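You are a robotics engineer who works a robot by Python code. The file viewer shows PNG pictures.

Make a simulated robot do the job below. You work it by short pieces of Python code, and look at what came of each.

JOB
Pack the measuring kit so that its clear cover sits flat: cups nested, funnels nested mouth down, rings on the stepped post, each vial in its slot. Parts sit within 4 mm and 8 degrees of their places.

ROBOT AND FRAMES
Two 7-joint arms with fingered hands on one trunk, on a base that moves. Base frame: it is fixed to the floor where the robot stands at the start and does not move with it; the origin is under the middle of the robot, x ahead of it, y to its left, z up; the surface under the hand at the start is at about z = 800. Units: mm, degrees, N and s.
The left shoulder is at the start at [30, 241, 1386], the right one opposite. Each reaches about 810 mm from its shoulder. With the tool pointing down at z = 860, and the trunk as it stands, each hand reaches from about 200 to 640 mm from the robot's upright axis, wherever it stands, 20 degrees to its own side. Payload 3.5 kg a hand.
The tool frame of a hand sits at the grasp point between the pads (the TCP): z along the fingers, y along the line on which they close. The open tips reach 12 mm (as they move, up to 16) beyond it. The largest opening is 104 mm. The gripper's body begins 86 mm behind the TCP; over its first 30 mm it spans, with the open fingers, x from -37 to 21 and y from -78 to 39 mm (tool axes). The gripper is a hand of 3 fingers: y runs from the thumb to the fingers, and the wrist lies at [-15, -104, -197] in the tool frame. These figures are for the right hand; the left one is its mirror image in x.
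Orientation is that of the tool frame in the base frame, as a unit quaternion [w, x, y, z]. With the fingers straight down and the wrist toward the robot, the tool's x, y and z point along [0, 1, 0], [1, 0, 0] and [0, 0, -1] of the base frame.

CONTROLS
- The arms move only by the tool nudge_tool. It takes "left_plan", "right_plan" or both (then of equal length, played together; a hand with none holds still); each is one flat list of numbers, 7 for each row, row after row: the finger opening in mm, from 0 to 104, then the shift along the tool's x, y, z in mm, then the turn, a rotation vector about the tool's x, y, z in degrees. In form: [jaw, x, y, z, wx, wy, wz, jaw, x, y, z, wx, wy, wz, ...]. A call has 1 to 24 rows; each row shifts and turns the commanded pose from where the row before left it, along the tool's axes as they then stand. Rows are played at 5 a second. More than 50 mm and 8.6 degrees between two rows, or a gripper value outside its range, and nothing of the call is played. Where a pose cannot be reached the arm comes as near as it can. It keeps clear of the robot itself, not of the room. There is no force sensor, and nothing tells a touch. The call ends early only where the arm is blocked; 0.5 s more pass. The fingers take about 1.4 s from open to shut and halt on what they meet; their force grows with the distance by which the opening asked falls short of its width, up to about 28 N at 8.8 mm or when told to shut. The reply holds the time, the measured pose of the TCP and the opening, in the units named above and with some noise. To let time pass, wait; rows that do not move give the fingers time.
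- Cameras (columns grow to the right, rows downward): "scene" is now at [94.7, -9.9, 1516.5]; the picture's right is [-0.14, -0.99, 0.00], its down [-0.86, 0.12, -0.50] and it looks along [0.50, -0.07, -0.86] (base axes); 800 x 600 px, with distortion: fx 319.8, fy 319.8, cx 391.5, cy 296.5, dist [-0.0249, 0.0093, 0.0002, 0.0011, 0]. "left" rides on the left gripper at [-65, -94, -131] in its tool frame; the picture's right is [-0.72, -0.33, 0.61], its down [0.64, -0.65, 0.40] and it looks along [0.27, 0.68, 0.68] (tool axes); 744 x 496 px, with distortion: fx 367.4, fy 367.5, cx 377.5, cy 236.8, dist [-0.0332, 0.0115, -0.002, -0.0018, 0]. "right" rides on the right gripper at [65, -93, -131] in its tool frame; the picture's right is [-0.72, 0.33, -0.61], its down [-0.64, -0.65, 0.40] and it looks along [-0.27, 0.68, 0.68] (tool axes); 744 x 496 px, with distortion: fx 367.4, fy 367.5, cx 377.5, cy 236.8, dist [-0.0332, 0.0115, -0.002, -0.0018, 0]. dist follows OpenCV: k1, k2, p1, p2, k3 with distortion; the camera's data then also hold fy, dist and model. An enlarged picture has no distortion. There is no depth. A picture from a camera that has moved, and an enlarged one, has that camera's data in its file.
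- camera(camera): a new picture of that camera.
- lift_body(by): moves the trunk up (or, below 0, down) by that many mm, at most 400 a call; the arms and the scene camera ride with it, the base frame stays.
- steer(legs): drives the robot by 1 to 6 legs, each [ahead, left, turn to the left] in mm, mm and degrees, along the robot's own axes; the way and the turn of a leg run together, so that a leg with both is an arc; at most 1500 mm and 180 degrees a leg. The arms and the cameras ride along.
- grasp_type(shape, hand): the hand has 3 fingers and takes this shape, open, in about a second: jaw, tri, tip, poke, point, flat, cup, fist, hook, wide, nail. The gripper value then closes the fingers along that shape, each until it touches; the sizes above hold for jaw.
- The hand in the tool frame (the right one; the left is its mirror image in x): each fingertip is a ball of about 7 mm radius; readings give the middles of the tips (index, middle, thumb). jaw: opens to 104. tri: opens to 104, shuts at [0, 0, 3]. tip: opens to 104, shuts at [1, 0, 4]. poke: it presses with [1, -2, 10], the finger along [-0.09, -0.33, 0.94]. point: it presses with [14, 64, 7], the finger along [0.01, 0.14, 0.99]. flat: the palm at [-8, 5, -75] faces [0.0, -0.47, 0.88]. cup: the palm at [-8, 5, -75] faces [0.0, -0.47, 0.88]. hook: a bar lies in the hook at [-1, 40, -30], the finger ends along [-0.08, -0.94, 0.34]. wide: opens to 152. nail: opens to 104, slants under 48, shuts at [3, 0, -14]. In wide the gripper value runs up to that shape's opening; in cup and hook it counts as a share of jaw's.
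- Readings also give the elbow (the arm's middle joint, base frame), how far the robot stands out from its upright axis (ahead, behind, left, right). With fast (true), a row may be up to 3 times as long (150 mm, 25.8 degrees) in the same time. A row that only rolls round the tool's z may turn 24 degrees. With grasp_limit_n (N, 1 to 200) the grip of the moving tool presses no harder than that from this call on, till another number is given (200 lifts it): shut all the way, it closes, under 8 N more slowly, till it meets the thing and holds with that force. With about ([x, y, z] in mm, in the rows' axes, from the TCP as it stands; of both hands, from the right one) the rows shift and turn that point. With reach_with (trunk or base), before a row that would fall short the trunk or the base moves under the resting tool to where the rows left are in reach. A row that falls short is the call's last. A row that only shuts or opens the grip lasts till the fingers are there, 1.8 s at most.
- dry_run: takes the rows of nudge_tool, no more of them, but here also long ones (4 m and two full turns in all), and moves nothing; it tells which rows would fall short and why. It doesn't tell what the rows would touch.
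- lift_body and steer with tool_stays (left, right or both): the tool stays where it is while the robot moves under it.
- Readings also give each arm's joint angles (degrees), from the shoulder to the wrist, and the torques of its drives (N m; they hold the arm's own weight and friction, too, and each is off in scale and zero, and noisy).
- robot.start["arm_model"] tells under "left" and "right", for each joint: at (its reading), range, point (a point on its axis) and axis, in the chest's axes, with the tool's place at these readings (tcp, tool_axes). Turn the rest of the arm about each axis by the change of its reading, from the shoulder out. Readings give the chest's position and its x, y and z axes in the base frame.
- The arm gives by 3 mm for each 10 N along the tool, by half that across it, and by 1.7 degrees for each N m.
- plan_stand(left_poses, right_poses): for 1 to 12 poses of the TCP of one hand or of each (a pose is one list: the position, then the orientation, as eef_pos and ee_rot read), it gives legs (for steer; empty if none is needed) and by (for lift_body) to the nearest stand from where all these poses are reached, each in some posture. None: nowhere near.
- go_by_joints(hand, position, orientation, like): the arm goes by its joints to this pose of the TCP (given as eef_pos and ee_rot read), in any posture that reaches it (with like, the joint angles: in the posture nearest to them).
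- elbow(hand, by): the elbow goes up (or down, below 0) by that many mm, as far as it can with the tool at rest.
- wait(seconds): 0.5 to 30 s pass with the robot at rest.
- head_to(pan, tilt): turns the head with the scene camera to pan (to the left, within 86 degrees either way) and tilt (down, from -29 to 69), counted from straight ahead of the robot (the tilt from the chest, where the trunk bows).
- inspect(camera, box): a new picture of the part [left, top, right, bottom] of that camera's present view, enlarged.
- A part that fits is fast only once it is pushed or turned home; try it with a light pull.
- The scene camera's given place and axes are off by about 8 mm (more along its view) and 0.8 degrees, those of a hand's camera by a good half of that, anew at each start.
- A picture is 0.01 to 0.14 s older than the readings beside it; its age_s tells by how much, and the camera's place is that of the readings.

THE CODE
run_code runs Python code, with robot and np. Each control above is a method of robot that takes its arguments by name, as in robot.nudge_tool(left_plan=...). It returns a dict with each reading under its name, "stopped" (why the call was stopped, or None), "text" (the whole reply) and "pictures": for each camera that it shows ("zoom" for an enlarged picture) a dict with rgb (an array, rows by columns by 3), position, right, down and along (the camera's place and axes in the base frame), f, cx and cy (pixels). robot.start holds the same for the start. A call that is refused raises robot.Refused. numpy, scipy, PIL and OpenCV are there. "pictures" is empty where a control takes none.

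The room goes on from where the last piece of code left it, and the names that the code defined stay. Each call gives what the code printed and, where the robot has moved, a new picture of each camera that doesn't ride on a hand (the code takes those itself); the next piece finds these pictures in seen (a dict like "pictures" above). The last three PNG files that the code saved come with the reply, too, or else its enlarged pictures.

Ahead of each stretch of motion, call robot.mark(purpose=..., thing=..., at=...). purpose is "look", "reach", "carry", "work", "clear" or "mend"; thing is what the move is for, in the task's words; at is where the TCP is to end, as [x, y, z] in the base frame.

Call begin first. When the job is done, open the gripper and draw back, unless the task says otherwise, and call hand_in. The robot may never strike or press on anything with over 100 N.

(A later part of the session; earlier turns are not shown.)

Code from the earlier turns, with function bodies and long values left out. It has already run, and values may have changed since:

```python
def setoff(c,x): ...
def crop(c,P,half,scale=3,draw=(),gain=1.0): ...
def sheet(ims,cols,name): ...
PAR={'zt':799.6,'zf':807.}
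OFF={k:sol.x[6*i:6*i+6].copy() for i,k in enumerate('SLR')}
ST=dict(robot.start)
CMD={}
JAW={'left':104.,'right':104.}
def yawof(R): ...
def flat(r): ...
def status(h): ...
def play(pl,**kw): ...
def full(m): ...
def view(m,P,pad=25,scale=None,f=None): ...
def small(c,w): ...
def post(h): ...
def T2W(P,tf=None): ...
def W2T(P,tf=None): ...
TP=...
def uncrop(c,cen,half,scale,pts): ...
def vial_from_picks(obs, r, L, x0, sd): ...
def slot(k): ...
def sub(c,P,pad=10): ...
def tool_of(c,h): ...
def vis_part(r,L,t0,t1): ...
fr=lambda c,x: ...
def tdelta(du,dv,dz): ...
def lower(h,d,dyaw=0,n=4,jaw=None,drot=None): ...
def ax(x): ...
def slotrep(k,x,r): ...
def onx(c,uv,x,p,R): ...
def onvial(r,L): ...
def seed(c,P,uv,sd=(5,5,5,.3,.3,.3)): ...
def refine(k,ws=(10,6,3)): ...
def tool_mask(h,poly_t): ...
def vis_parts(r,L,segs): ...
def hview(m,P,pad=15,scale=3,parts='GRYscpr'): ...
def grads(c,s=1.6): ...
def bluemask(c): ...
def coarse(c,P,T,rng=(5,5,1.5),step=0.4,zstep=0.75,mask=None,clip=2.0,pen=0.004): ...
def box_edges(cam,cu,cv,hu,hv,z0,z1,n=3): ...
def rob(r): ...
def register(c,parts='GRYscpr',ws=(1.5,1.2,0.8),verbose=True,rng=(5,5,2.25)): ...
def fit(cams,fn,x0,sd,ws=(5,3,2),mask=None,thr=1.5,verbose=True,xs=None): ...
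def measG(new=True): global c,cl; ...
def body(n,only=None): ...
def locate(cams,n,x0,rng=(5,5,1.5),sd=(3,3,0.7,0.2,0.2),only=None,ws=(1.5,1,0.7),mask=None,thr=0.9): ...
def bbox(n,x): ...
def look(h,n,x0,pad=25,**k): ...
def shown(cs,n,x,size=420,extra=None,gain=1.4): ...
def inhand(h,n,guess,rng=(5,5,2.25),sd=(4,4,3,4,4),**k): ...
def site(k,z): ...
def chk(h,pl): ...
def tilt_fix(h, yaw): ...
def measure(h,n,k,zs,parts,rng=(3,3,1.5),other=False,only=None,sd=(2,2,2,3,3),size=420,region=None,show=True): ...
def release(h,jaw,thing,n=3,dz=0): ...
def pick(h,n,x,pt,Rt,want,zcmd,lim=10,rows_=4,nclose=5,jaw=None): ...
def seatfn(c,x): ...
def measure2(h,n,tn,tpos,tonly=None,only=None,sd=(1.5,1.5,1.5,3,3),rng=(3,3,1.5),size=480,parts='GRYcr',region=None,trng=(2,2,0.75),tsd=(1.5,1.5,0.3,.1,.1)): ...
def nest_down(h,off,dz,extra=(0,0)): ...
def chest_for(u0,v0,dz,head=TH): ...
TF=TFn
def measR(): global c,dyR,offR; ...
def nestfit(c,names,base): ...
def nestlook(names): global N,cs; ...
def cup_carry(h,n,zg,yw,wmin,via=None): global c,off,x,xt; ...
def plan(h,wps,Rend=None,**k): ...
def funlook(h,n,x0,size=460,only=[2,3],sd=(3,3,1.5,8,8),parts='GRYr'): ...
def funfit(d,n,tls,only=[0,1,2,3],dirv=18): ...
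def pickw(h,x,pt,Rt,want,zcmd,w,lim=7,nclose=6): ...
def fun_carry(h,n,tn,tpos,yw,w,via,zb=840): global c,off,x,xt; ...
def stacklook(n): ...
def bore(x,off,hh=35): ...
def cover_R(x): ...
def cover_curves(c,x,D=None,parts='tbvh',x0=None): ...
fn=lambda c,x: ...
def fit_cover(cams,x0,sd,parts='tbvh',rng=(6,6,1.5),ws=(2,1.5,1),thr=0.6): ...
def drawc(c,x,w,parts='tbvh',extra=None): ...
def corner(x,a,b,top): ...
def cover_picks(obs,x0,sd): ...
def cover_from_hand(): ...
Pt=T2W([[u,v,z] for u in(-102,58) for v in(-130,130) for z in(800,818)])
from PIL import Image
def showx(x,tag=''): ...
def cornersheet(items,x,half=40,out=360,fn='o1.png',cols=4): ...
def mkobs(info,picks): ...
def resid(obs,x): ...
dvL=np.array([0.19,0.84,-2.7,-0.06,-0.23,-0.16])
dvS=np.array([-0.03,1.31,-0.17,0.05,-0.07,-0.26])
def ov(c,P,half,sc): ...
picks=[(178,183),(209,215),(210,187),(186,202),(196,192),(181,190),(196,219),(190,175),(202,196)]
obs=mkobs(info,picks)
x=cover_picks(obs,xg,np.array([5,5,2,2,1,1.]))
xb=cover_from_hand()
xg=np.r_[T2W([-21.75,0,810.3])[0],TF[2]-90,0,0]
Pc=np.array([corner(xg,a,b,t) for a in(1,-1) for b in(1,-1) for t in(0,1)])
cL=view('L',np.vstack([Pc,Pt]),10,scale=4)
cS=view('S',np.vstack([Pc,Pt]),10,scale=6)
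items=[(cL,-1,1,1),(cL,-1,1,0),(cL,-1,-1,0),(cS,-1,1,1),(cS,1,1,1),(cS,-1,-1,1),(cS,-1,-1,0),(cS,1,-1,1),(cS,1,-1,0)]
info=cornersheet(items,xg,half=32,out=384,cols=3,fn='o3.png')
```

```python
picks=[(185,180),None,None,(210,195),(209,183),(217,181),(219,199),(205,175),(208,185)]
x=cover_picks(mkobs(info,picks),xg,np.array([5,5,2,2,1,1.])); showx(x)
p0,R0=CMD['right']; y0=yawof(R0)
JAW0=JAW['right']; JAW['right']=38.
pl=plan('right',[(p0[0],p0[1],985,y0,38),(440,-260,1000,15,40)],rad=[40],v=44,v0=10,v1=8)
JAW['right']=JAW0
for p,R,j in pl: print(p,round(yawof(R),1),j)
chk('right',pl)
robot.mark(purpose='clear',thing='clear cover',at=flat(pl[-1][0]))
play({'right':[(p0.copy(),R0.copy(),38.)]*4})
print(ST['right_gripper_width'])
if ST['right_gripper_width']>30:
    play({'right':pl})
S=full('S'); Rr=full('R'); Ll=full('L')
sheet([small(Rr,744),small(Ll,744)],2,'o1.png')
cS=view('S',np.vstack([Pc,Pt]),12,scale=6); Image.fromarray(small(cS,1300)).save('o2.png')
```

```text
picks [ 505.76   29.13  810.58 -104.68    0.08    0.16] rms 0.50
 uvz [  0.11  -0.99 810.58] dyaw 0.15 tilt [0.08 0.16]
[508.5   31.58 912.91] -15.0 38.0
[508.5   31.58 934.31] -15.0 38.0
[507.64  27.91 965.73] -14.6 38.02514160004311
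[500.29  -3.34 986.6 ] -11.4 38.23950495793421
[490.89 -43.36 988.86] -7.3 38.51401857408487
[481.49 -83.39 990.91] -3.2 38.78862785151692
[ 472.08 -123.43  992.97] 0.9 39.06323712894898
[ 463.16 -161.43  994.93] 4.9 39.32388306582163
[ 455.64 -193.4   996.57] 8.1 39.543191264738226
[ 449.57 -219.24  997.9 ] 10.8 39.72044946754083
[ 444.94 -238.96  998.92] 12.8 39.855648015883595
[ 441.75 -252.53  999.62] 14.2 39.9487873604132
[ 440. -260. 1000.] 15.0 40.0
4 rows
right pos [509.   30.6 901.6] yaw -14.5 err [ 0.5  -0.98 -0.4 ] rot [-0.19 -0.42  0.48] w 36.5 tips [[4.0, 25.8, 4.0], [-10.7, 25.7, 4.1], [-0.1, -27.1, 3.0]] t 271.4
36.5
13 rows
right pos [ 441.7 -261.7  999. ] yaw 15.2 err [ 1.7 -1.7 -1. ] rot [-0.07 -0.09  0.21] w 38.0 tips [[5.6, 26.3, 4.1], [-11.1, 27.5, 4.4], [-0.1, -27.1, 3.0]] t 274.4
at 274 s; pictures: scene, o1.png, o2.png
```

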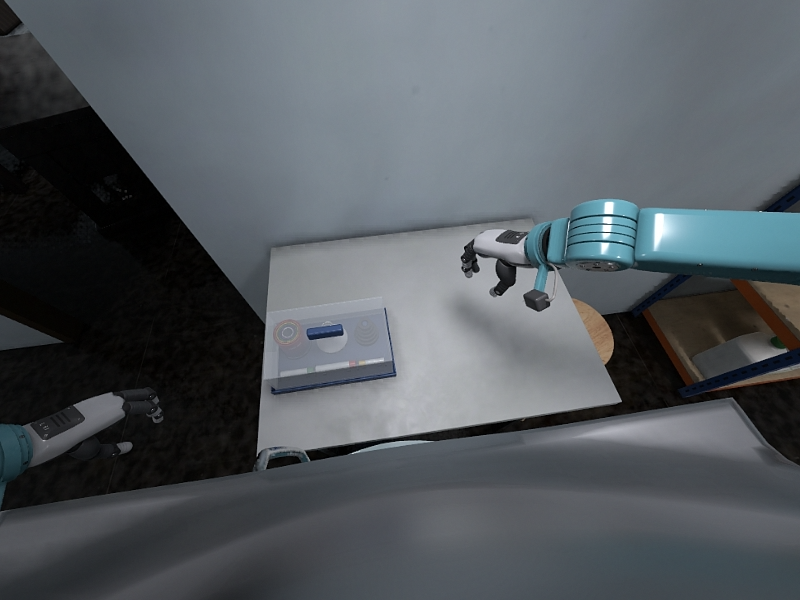

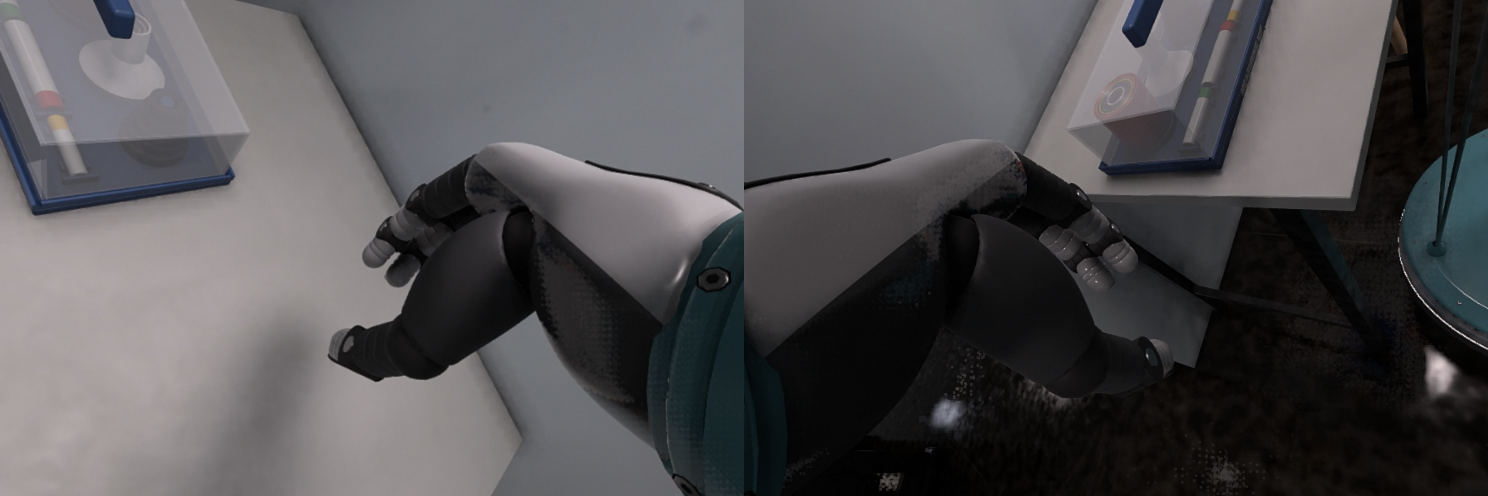

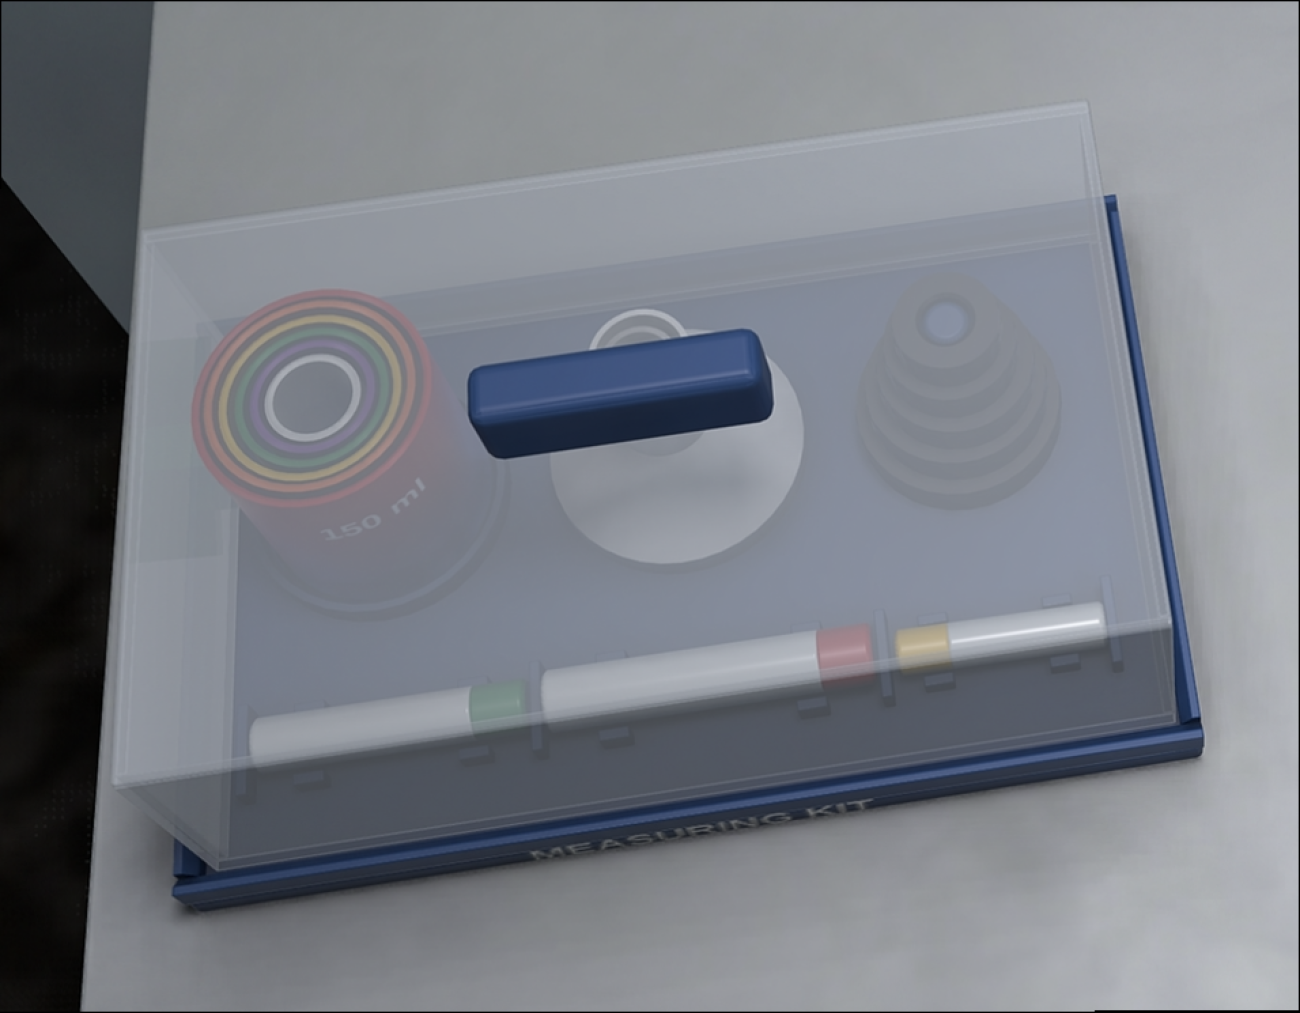

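```python
cL=view('L',np.vstack([Pc,Pt]),10,scale=4); cR=view('R',np.vstack([Pc,Pt]),10,scale=4)
setoff(cL,OFF['L']+dvL); setoff(cS,OFF['S']+dvS)
try: register(cR,'r')
except Exception as e: print(e); setoff(cR,OFF['R'])
items=[(cL,-1,1,1),(cL,-1,1,0),(cL,-1,-1,0),(cS,-1,1,1),(cS,1,1,1),(cS,-1,-1,1),(cS,-1,-1,0),(cS,1,-1,1),(cS,1,-1,0),(cR,1,1,1),(cR,1,1,0),(cR,1,-1,0)]
info=cornersheet(items,xg,half=32,out=384,cols=3,fn='o3.png')
Image.fromarray(small(cL,1100)).save('o1.png'); Image.fromarray(small(cR,1100)).save('o2.png')
```

```text
reg R [-0.  0.  0.  0.  0.  0.] coarse [-5.   -5.   -2.25] inl 0/0
L -1 1 1 [195.22 195.01] px/mm 21.7
L -1 1 0 [193.94 192.42] px/mm 19.4
L -1 -1 0 [192.47 191.59] px/mm 24.9
S -1 1 1 [193.85 193.95] px/mm 17.2
S 1 1 1 [193.63 191.64] px/mm 16.8
S -1 -1 1 [197.41 193.01] px/mm 19.3
S -1 -1 0 [192.61 195.93] px/mm 17.4
S 1 -1 1 [196.42 192.07] px/mm 18.8
S 1 -1 0 [195.55 192.1 ] px/mm 17.0
R 1 1 1 [195.11 193.5 ] px/mm 27.2
R 1 1 0 [192.89 191.71] px/mm 23.5
R 1 -1 0 [197.24 194.45] px/mm 32.8
at 274 s; pictures: o3.png, o1.png, o2.png
```

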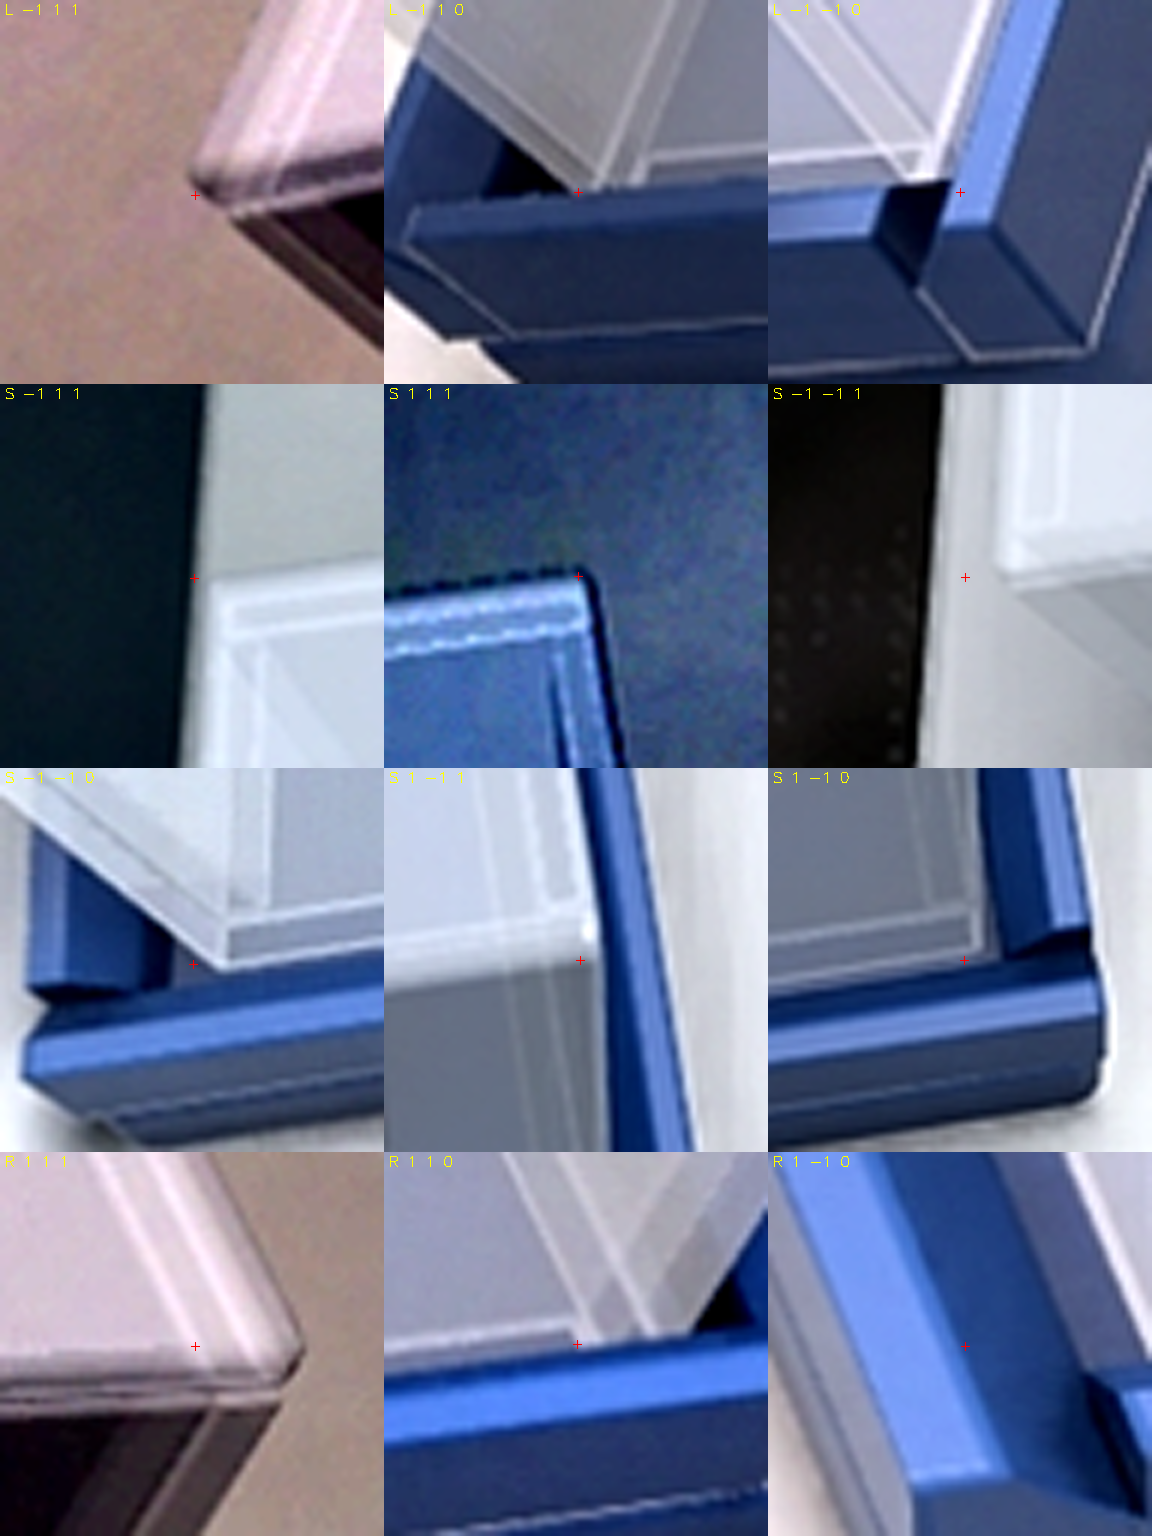

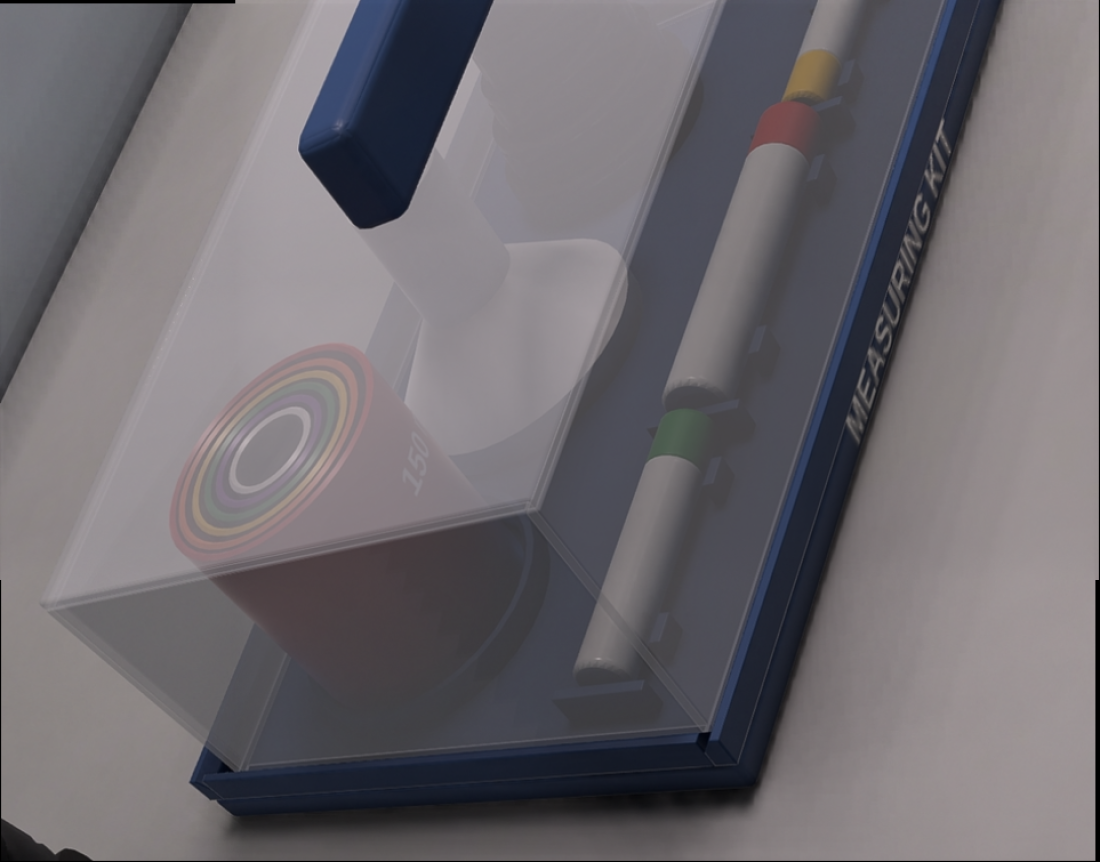

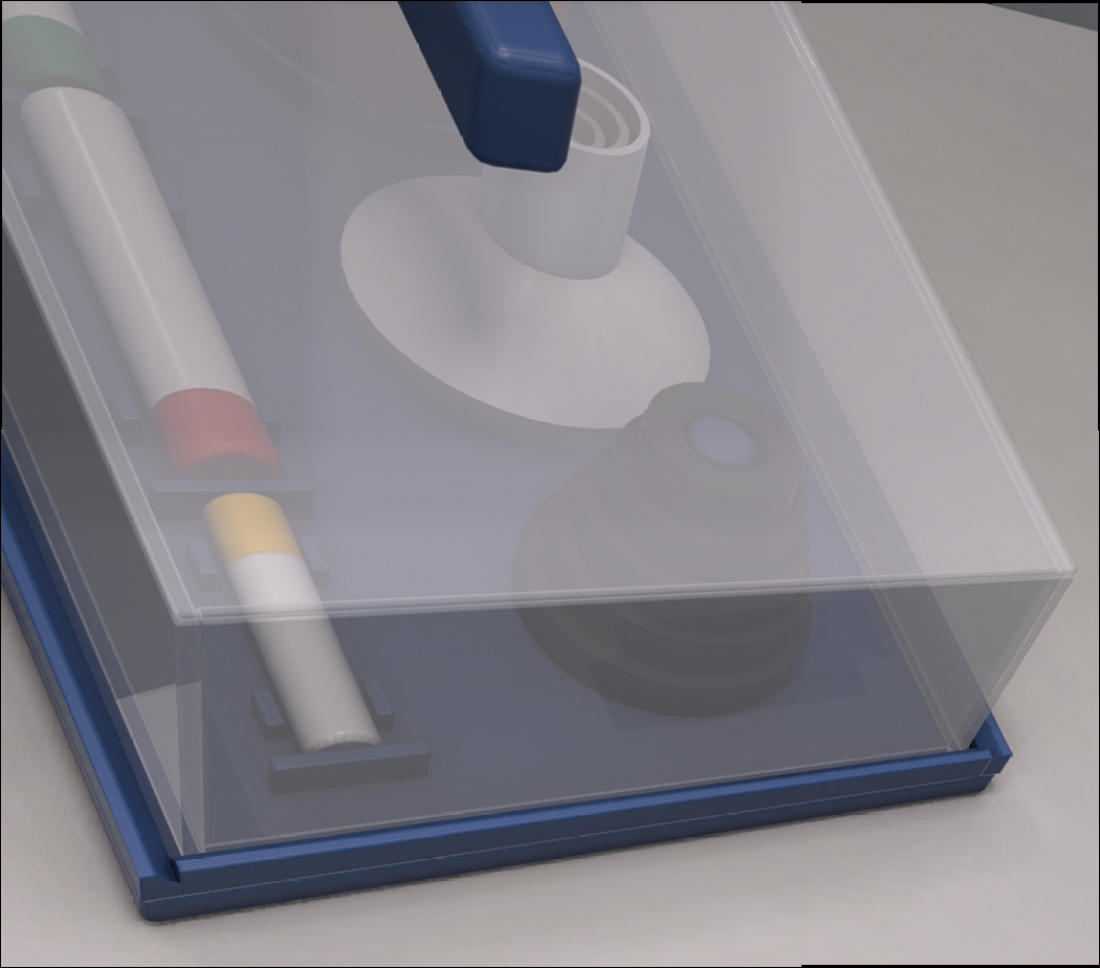

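```python
picks=[(186,179),None,(184,180),(211,196),(209,187),(225,182),(223,205),(213,175),(215,183),None,None,None]
x=cover_picks(mkobs(info,picks),xg,np.array([5,5,2,2,1,1.])); showx(x)
print(W2T(np.array([corner(x,a,b,0) for a in(1,-1) for b in (1,-1)])))
for h in('left','right'): status(h)
```

```text
picks [ 506.13   29.08  809.97 -104.7     0.08   -0.06] rms 0.60
 uvz [  0.48  -0.94 809.97] dyaw 0.13 tilt [ 0.08 -0.06]
[[  52.   -123.78  809.83]
 [ -94.   -124.1   809.72]
 [  51.45  122.22  810.21]
 [ -94.55  121.9   810.11]]
left pos [439.6 349.5 940.7] yaw -55.3 err [-0.4 -0.5  0.7] rot [ 0.    0.   -0.31] w 38.2 tips [[-6.0, 26.8, 3.8], [10.5, 26.9, 3.6], [-0.4, -27.3, 3.4]] t 274.4
right pos [ 441.7 -261.7  999. ] yaw 15.2 err [ 1.7 -1.7 -1. ] rot [-0.07 -0.09  0.21] w 38.0 tips [[5.6, 26.3, 4.1], [-11.1, 27.5, 4.4], [-0.1, -27.1, 3.0]] t 274.4
at 274 s; pictures: none, as the robot has not moved
```

Request:
hand_in()

```text
Handed in.
```

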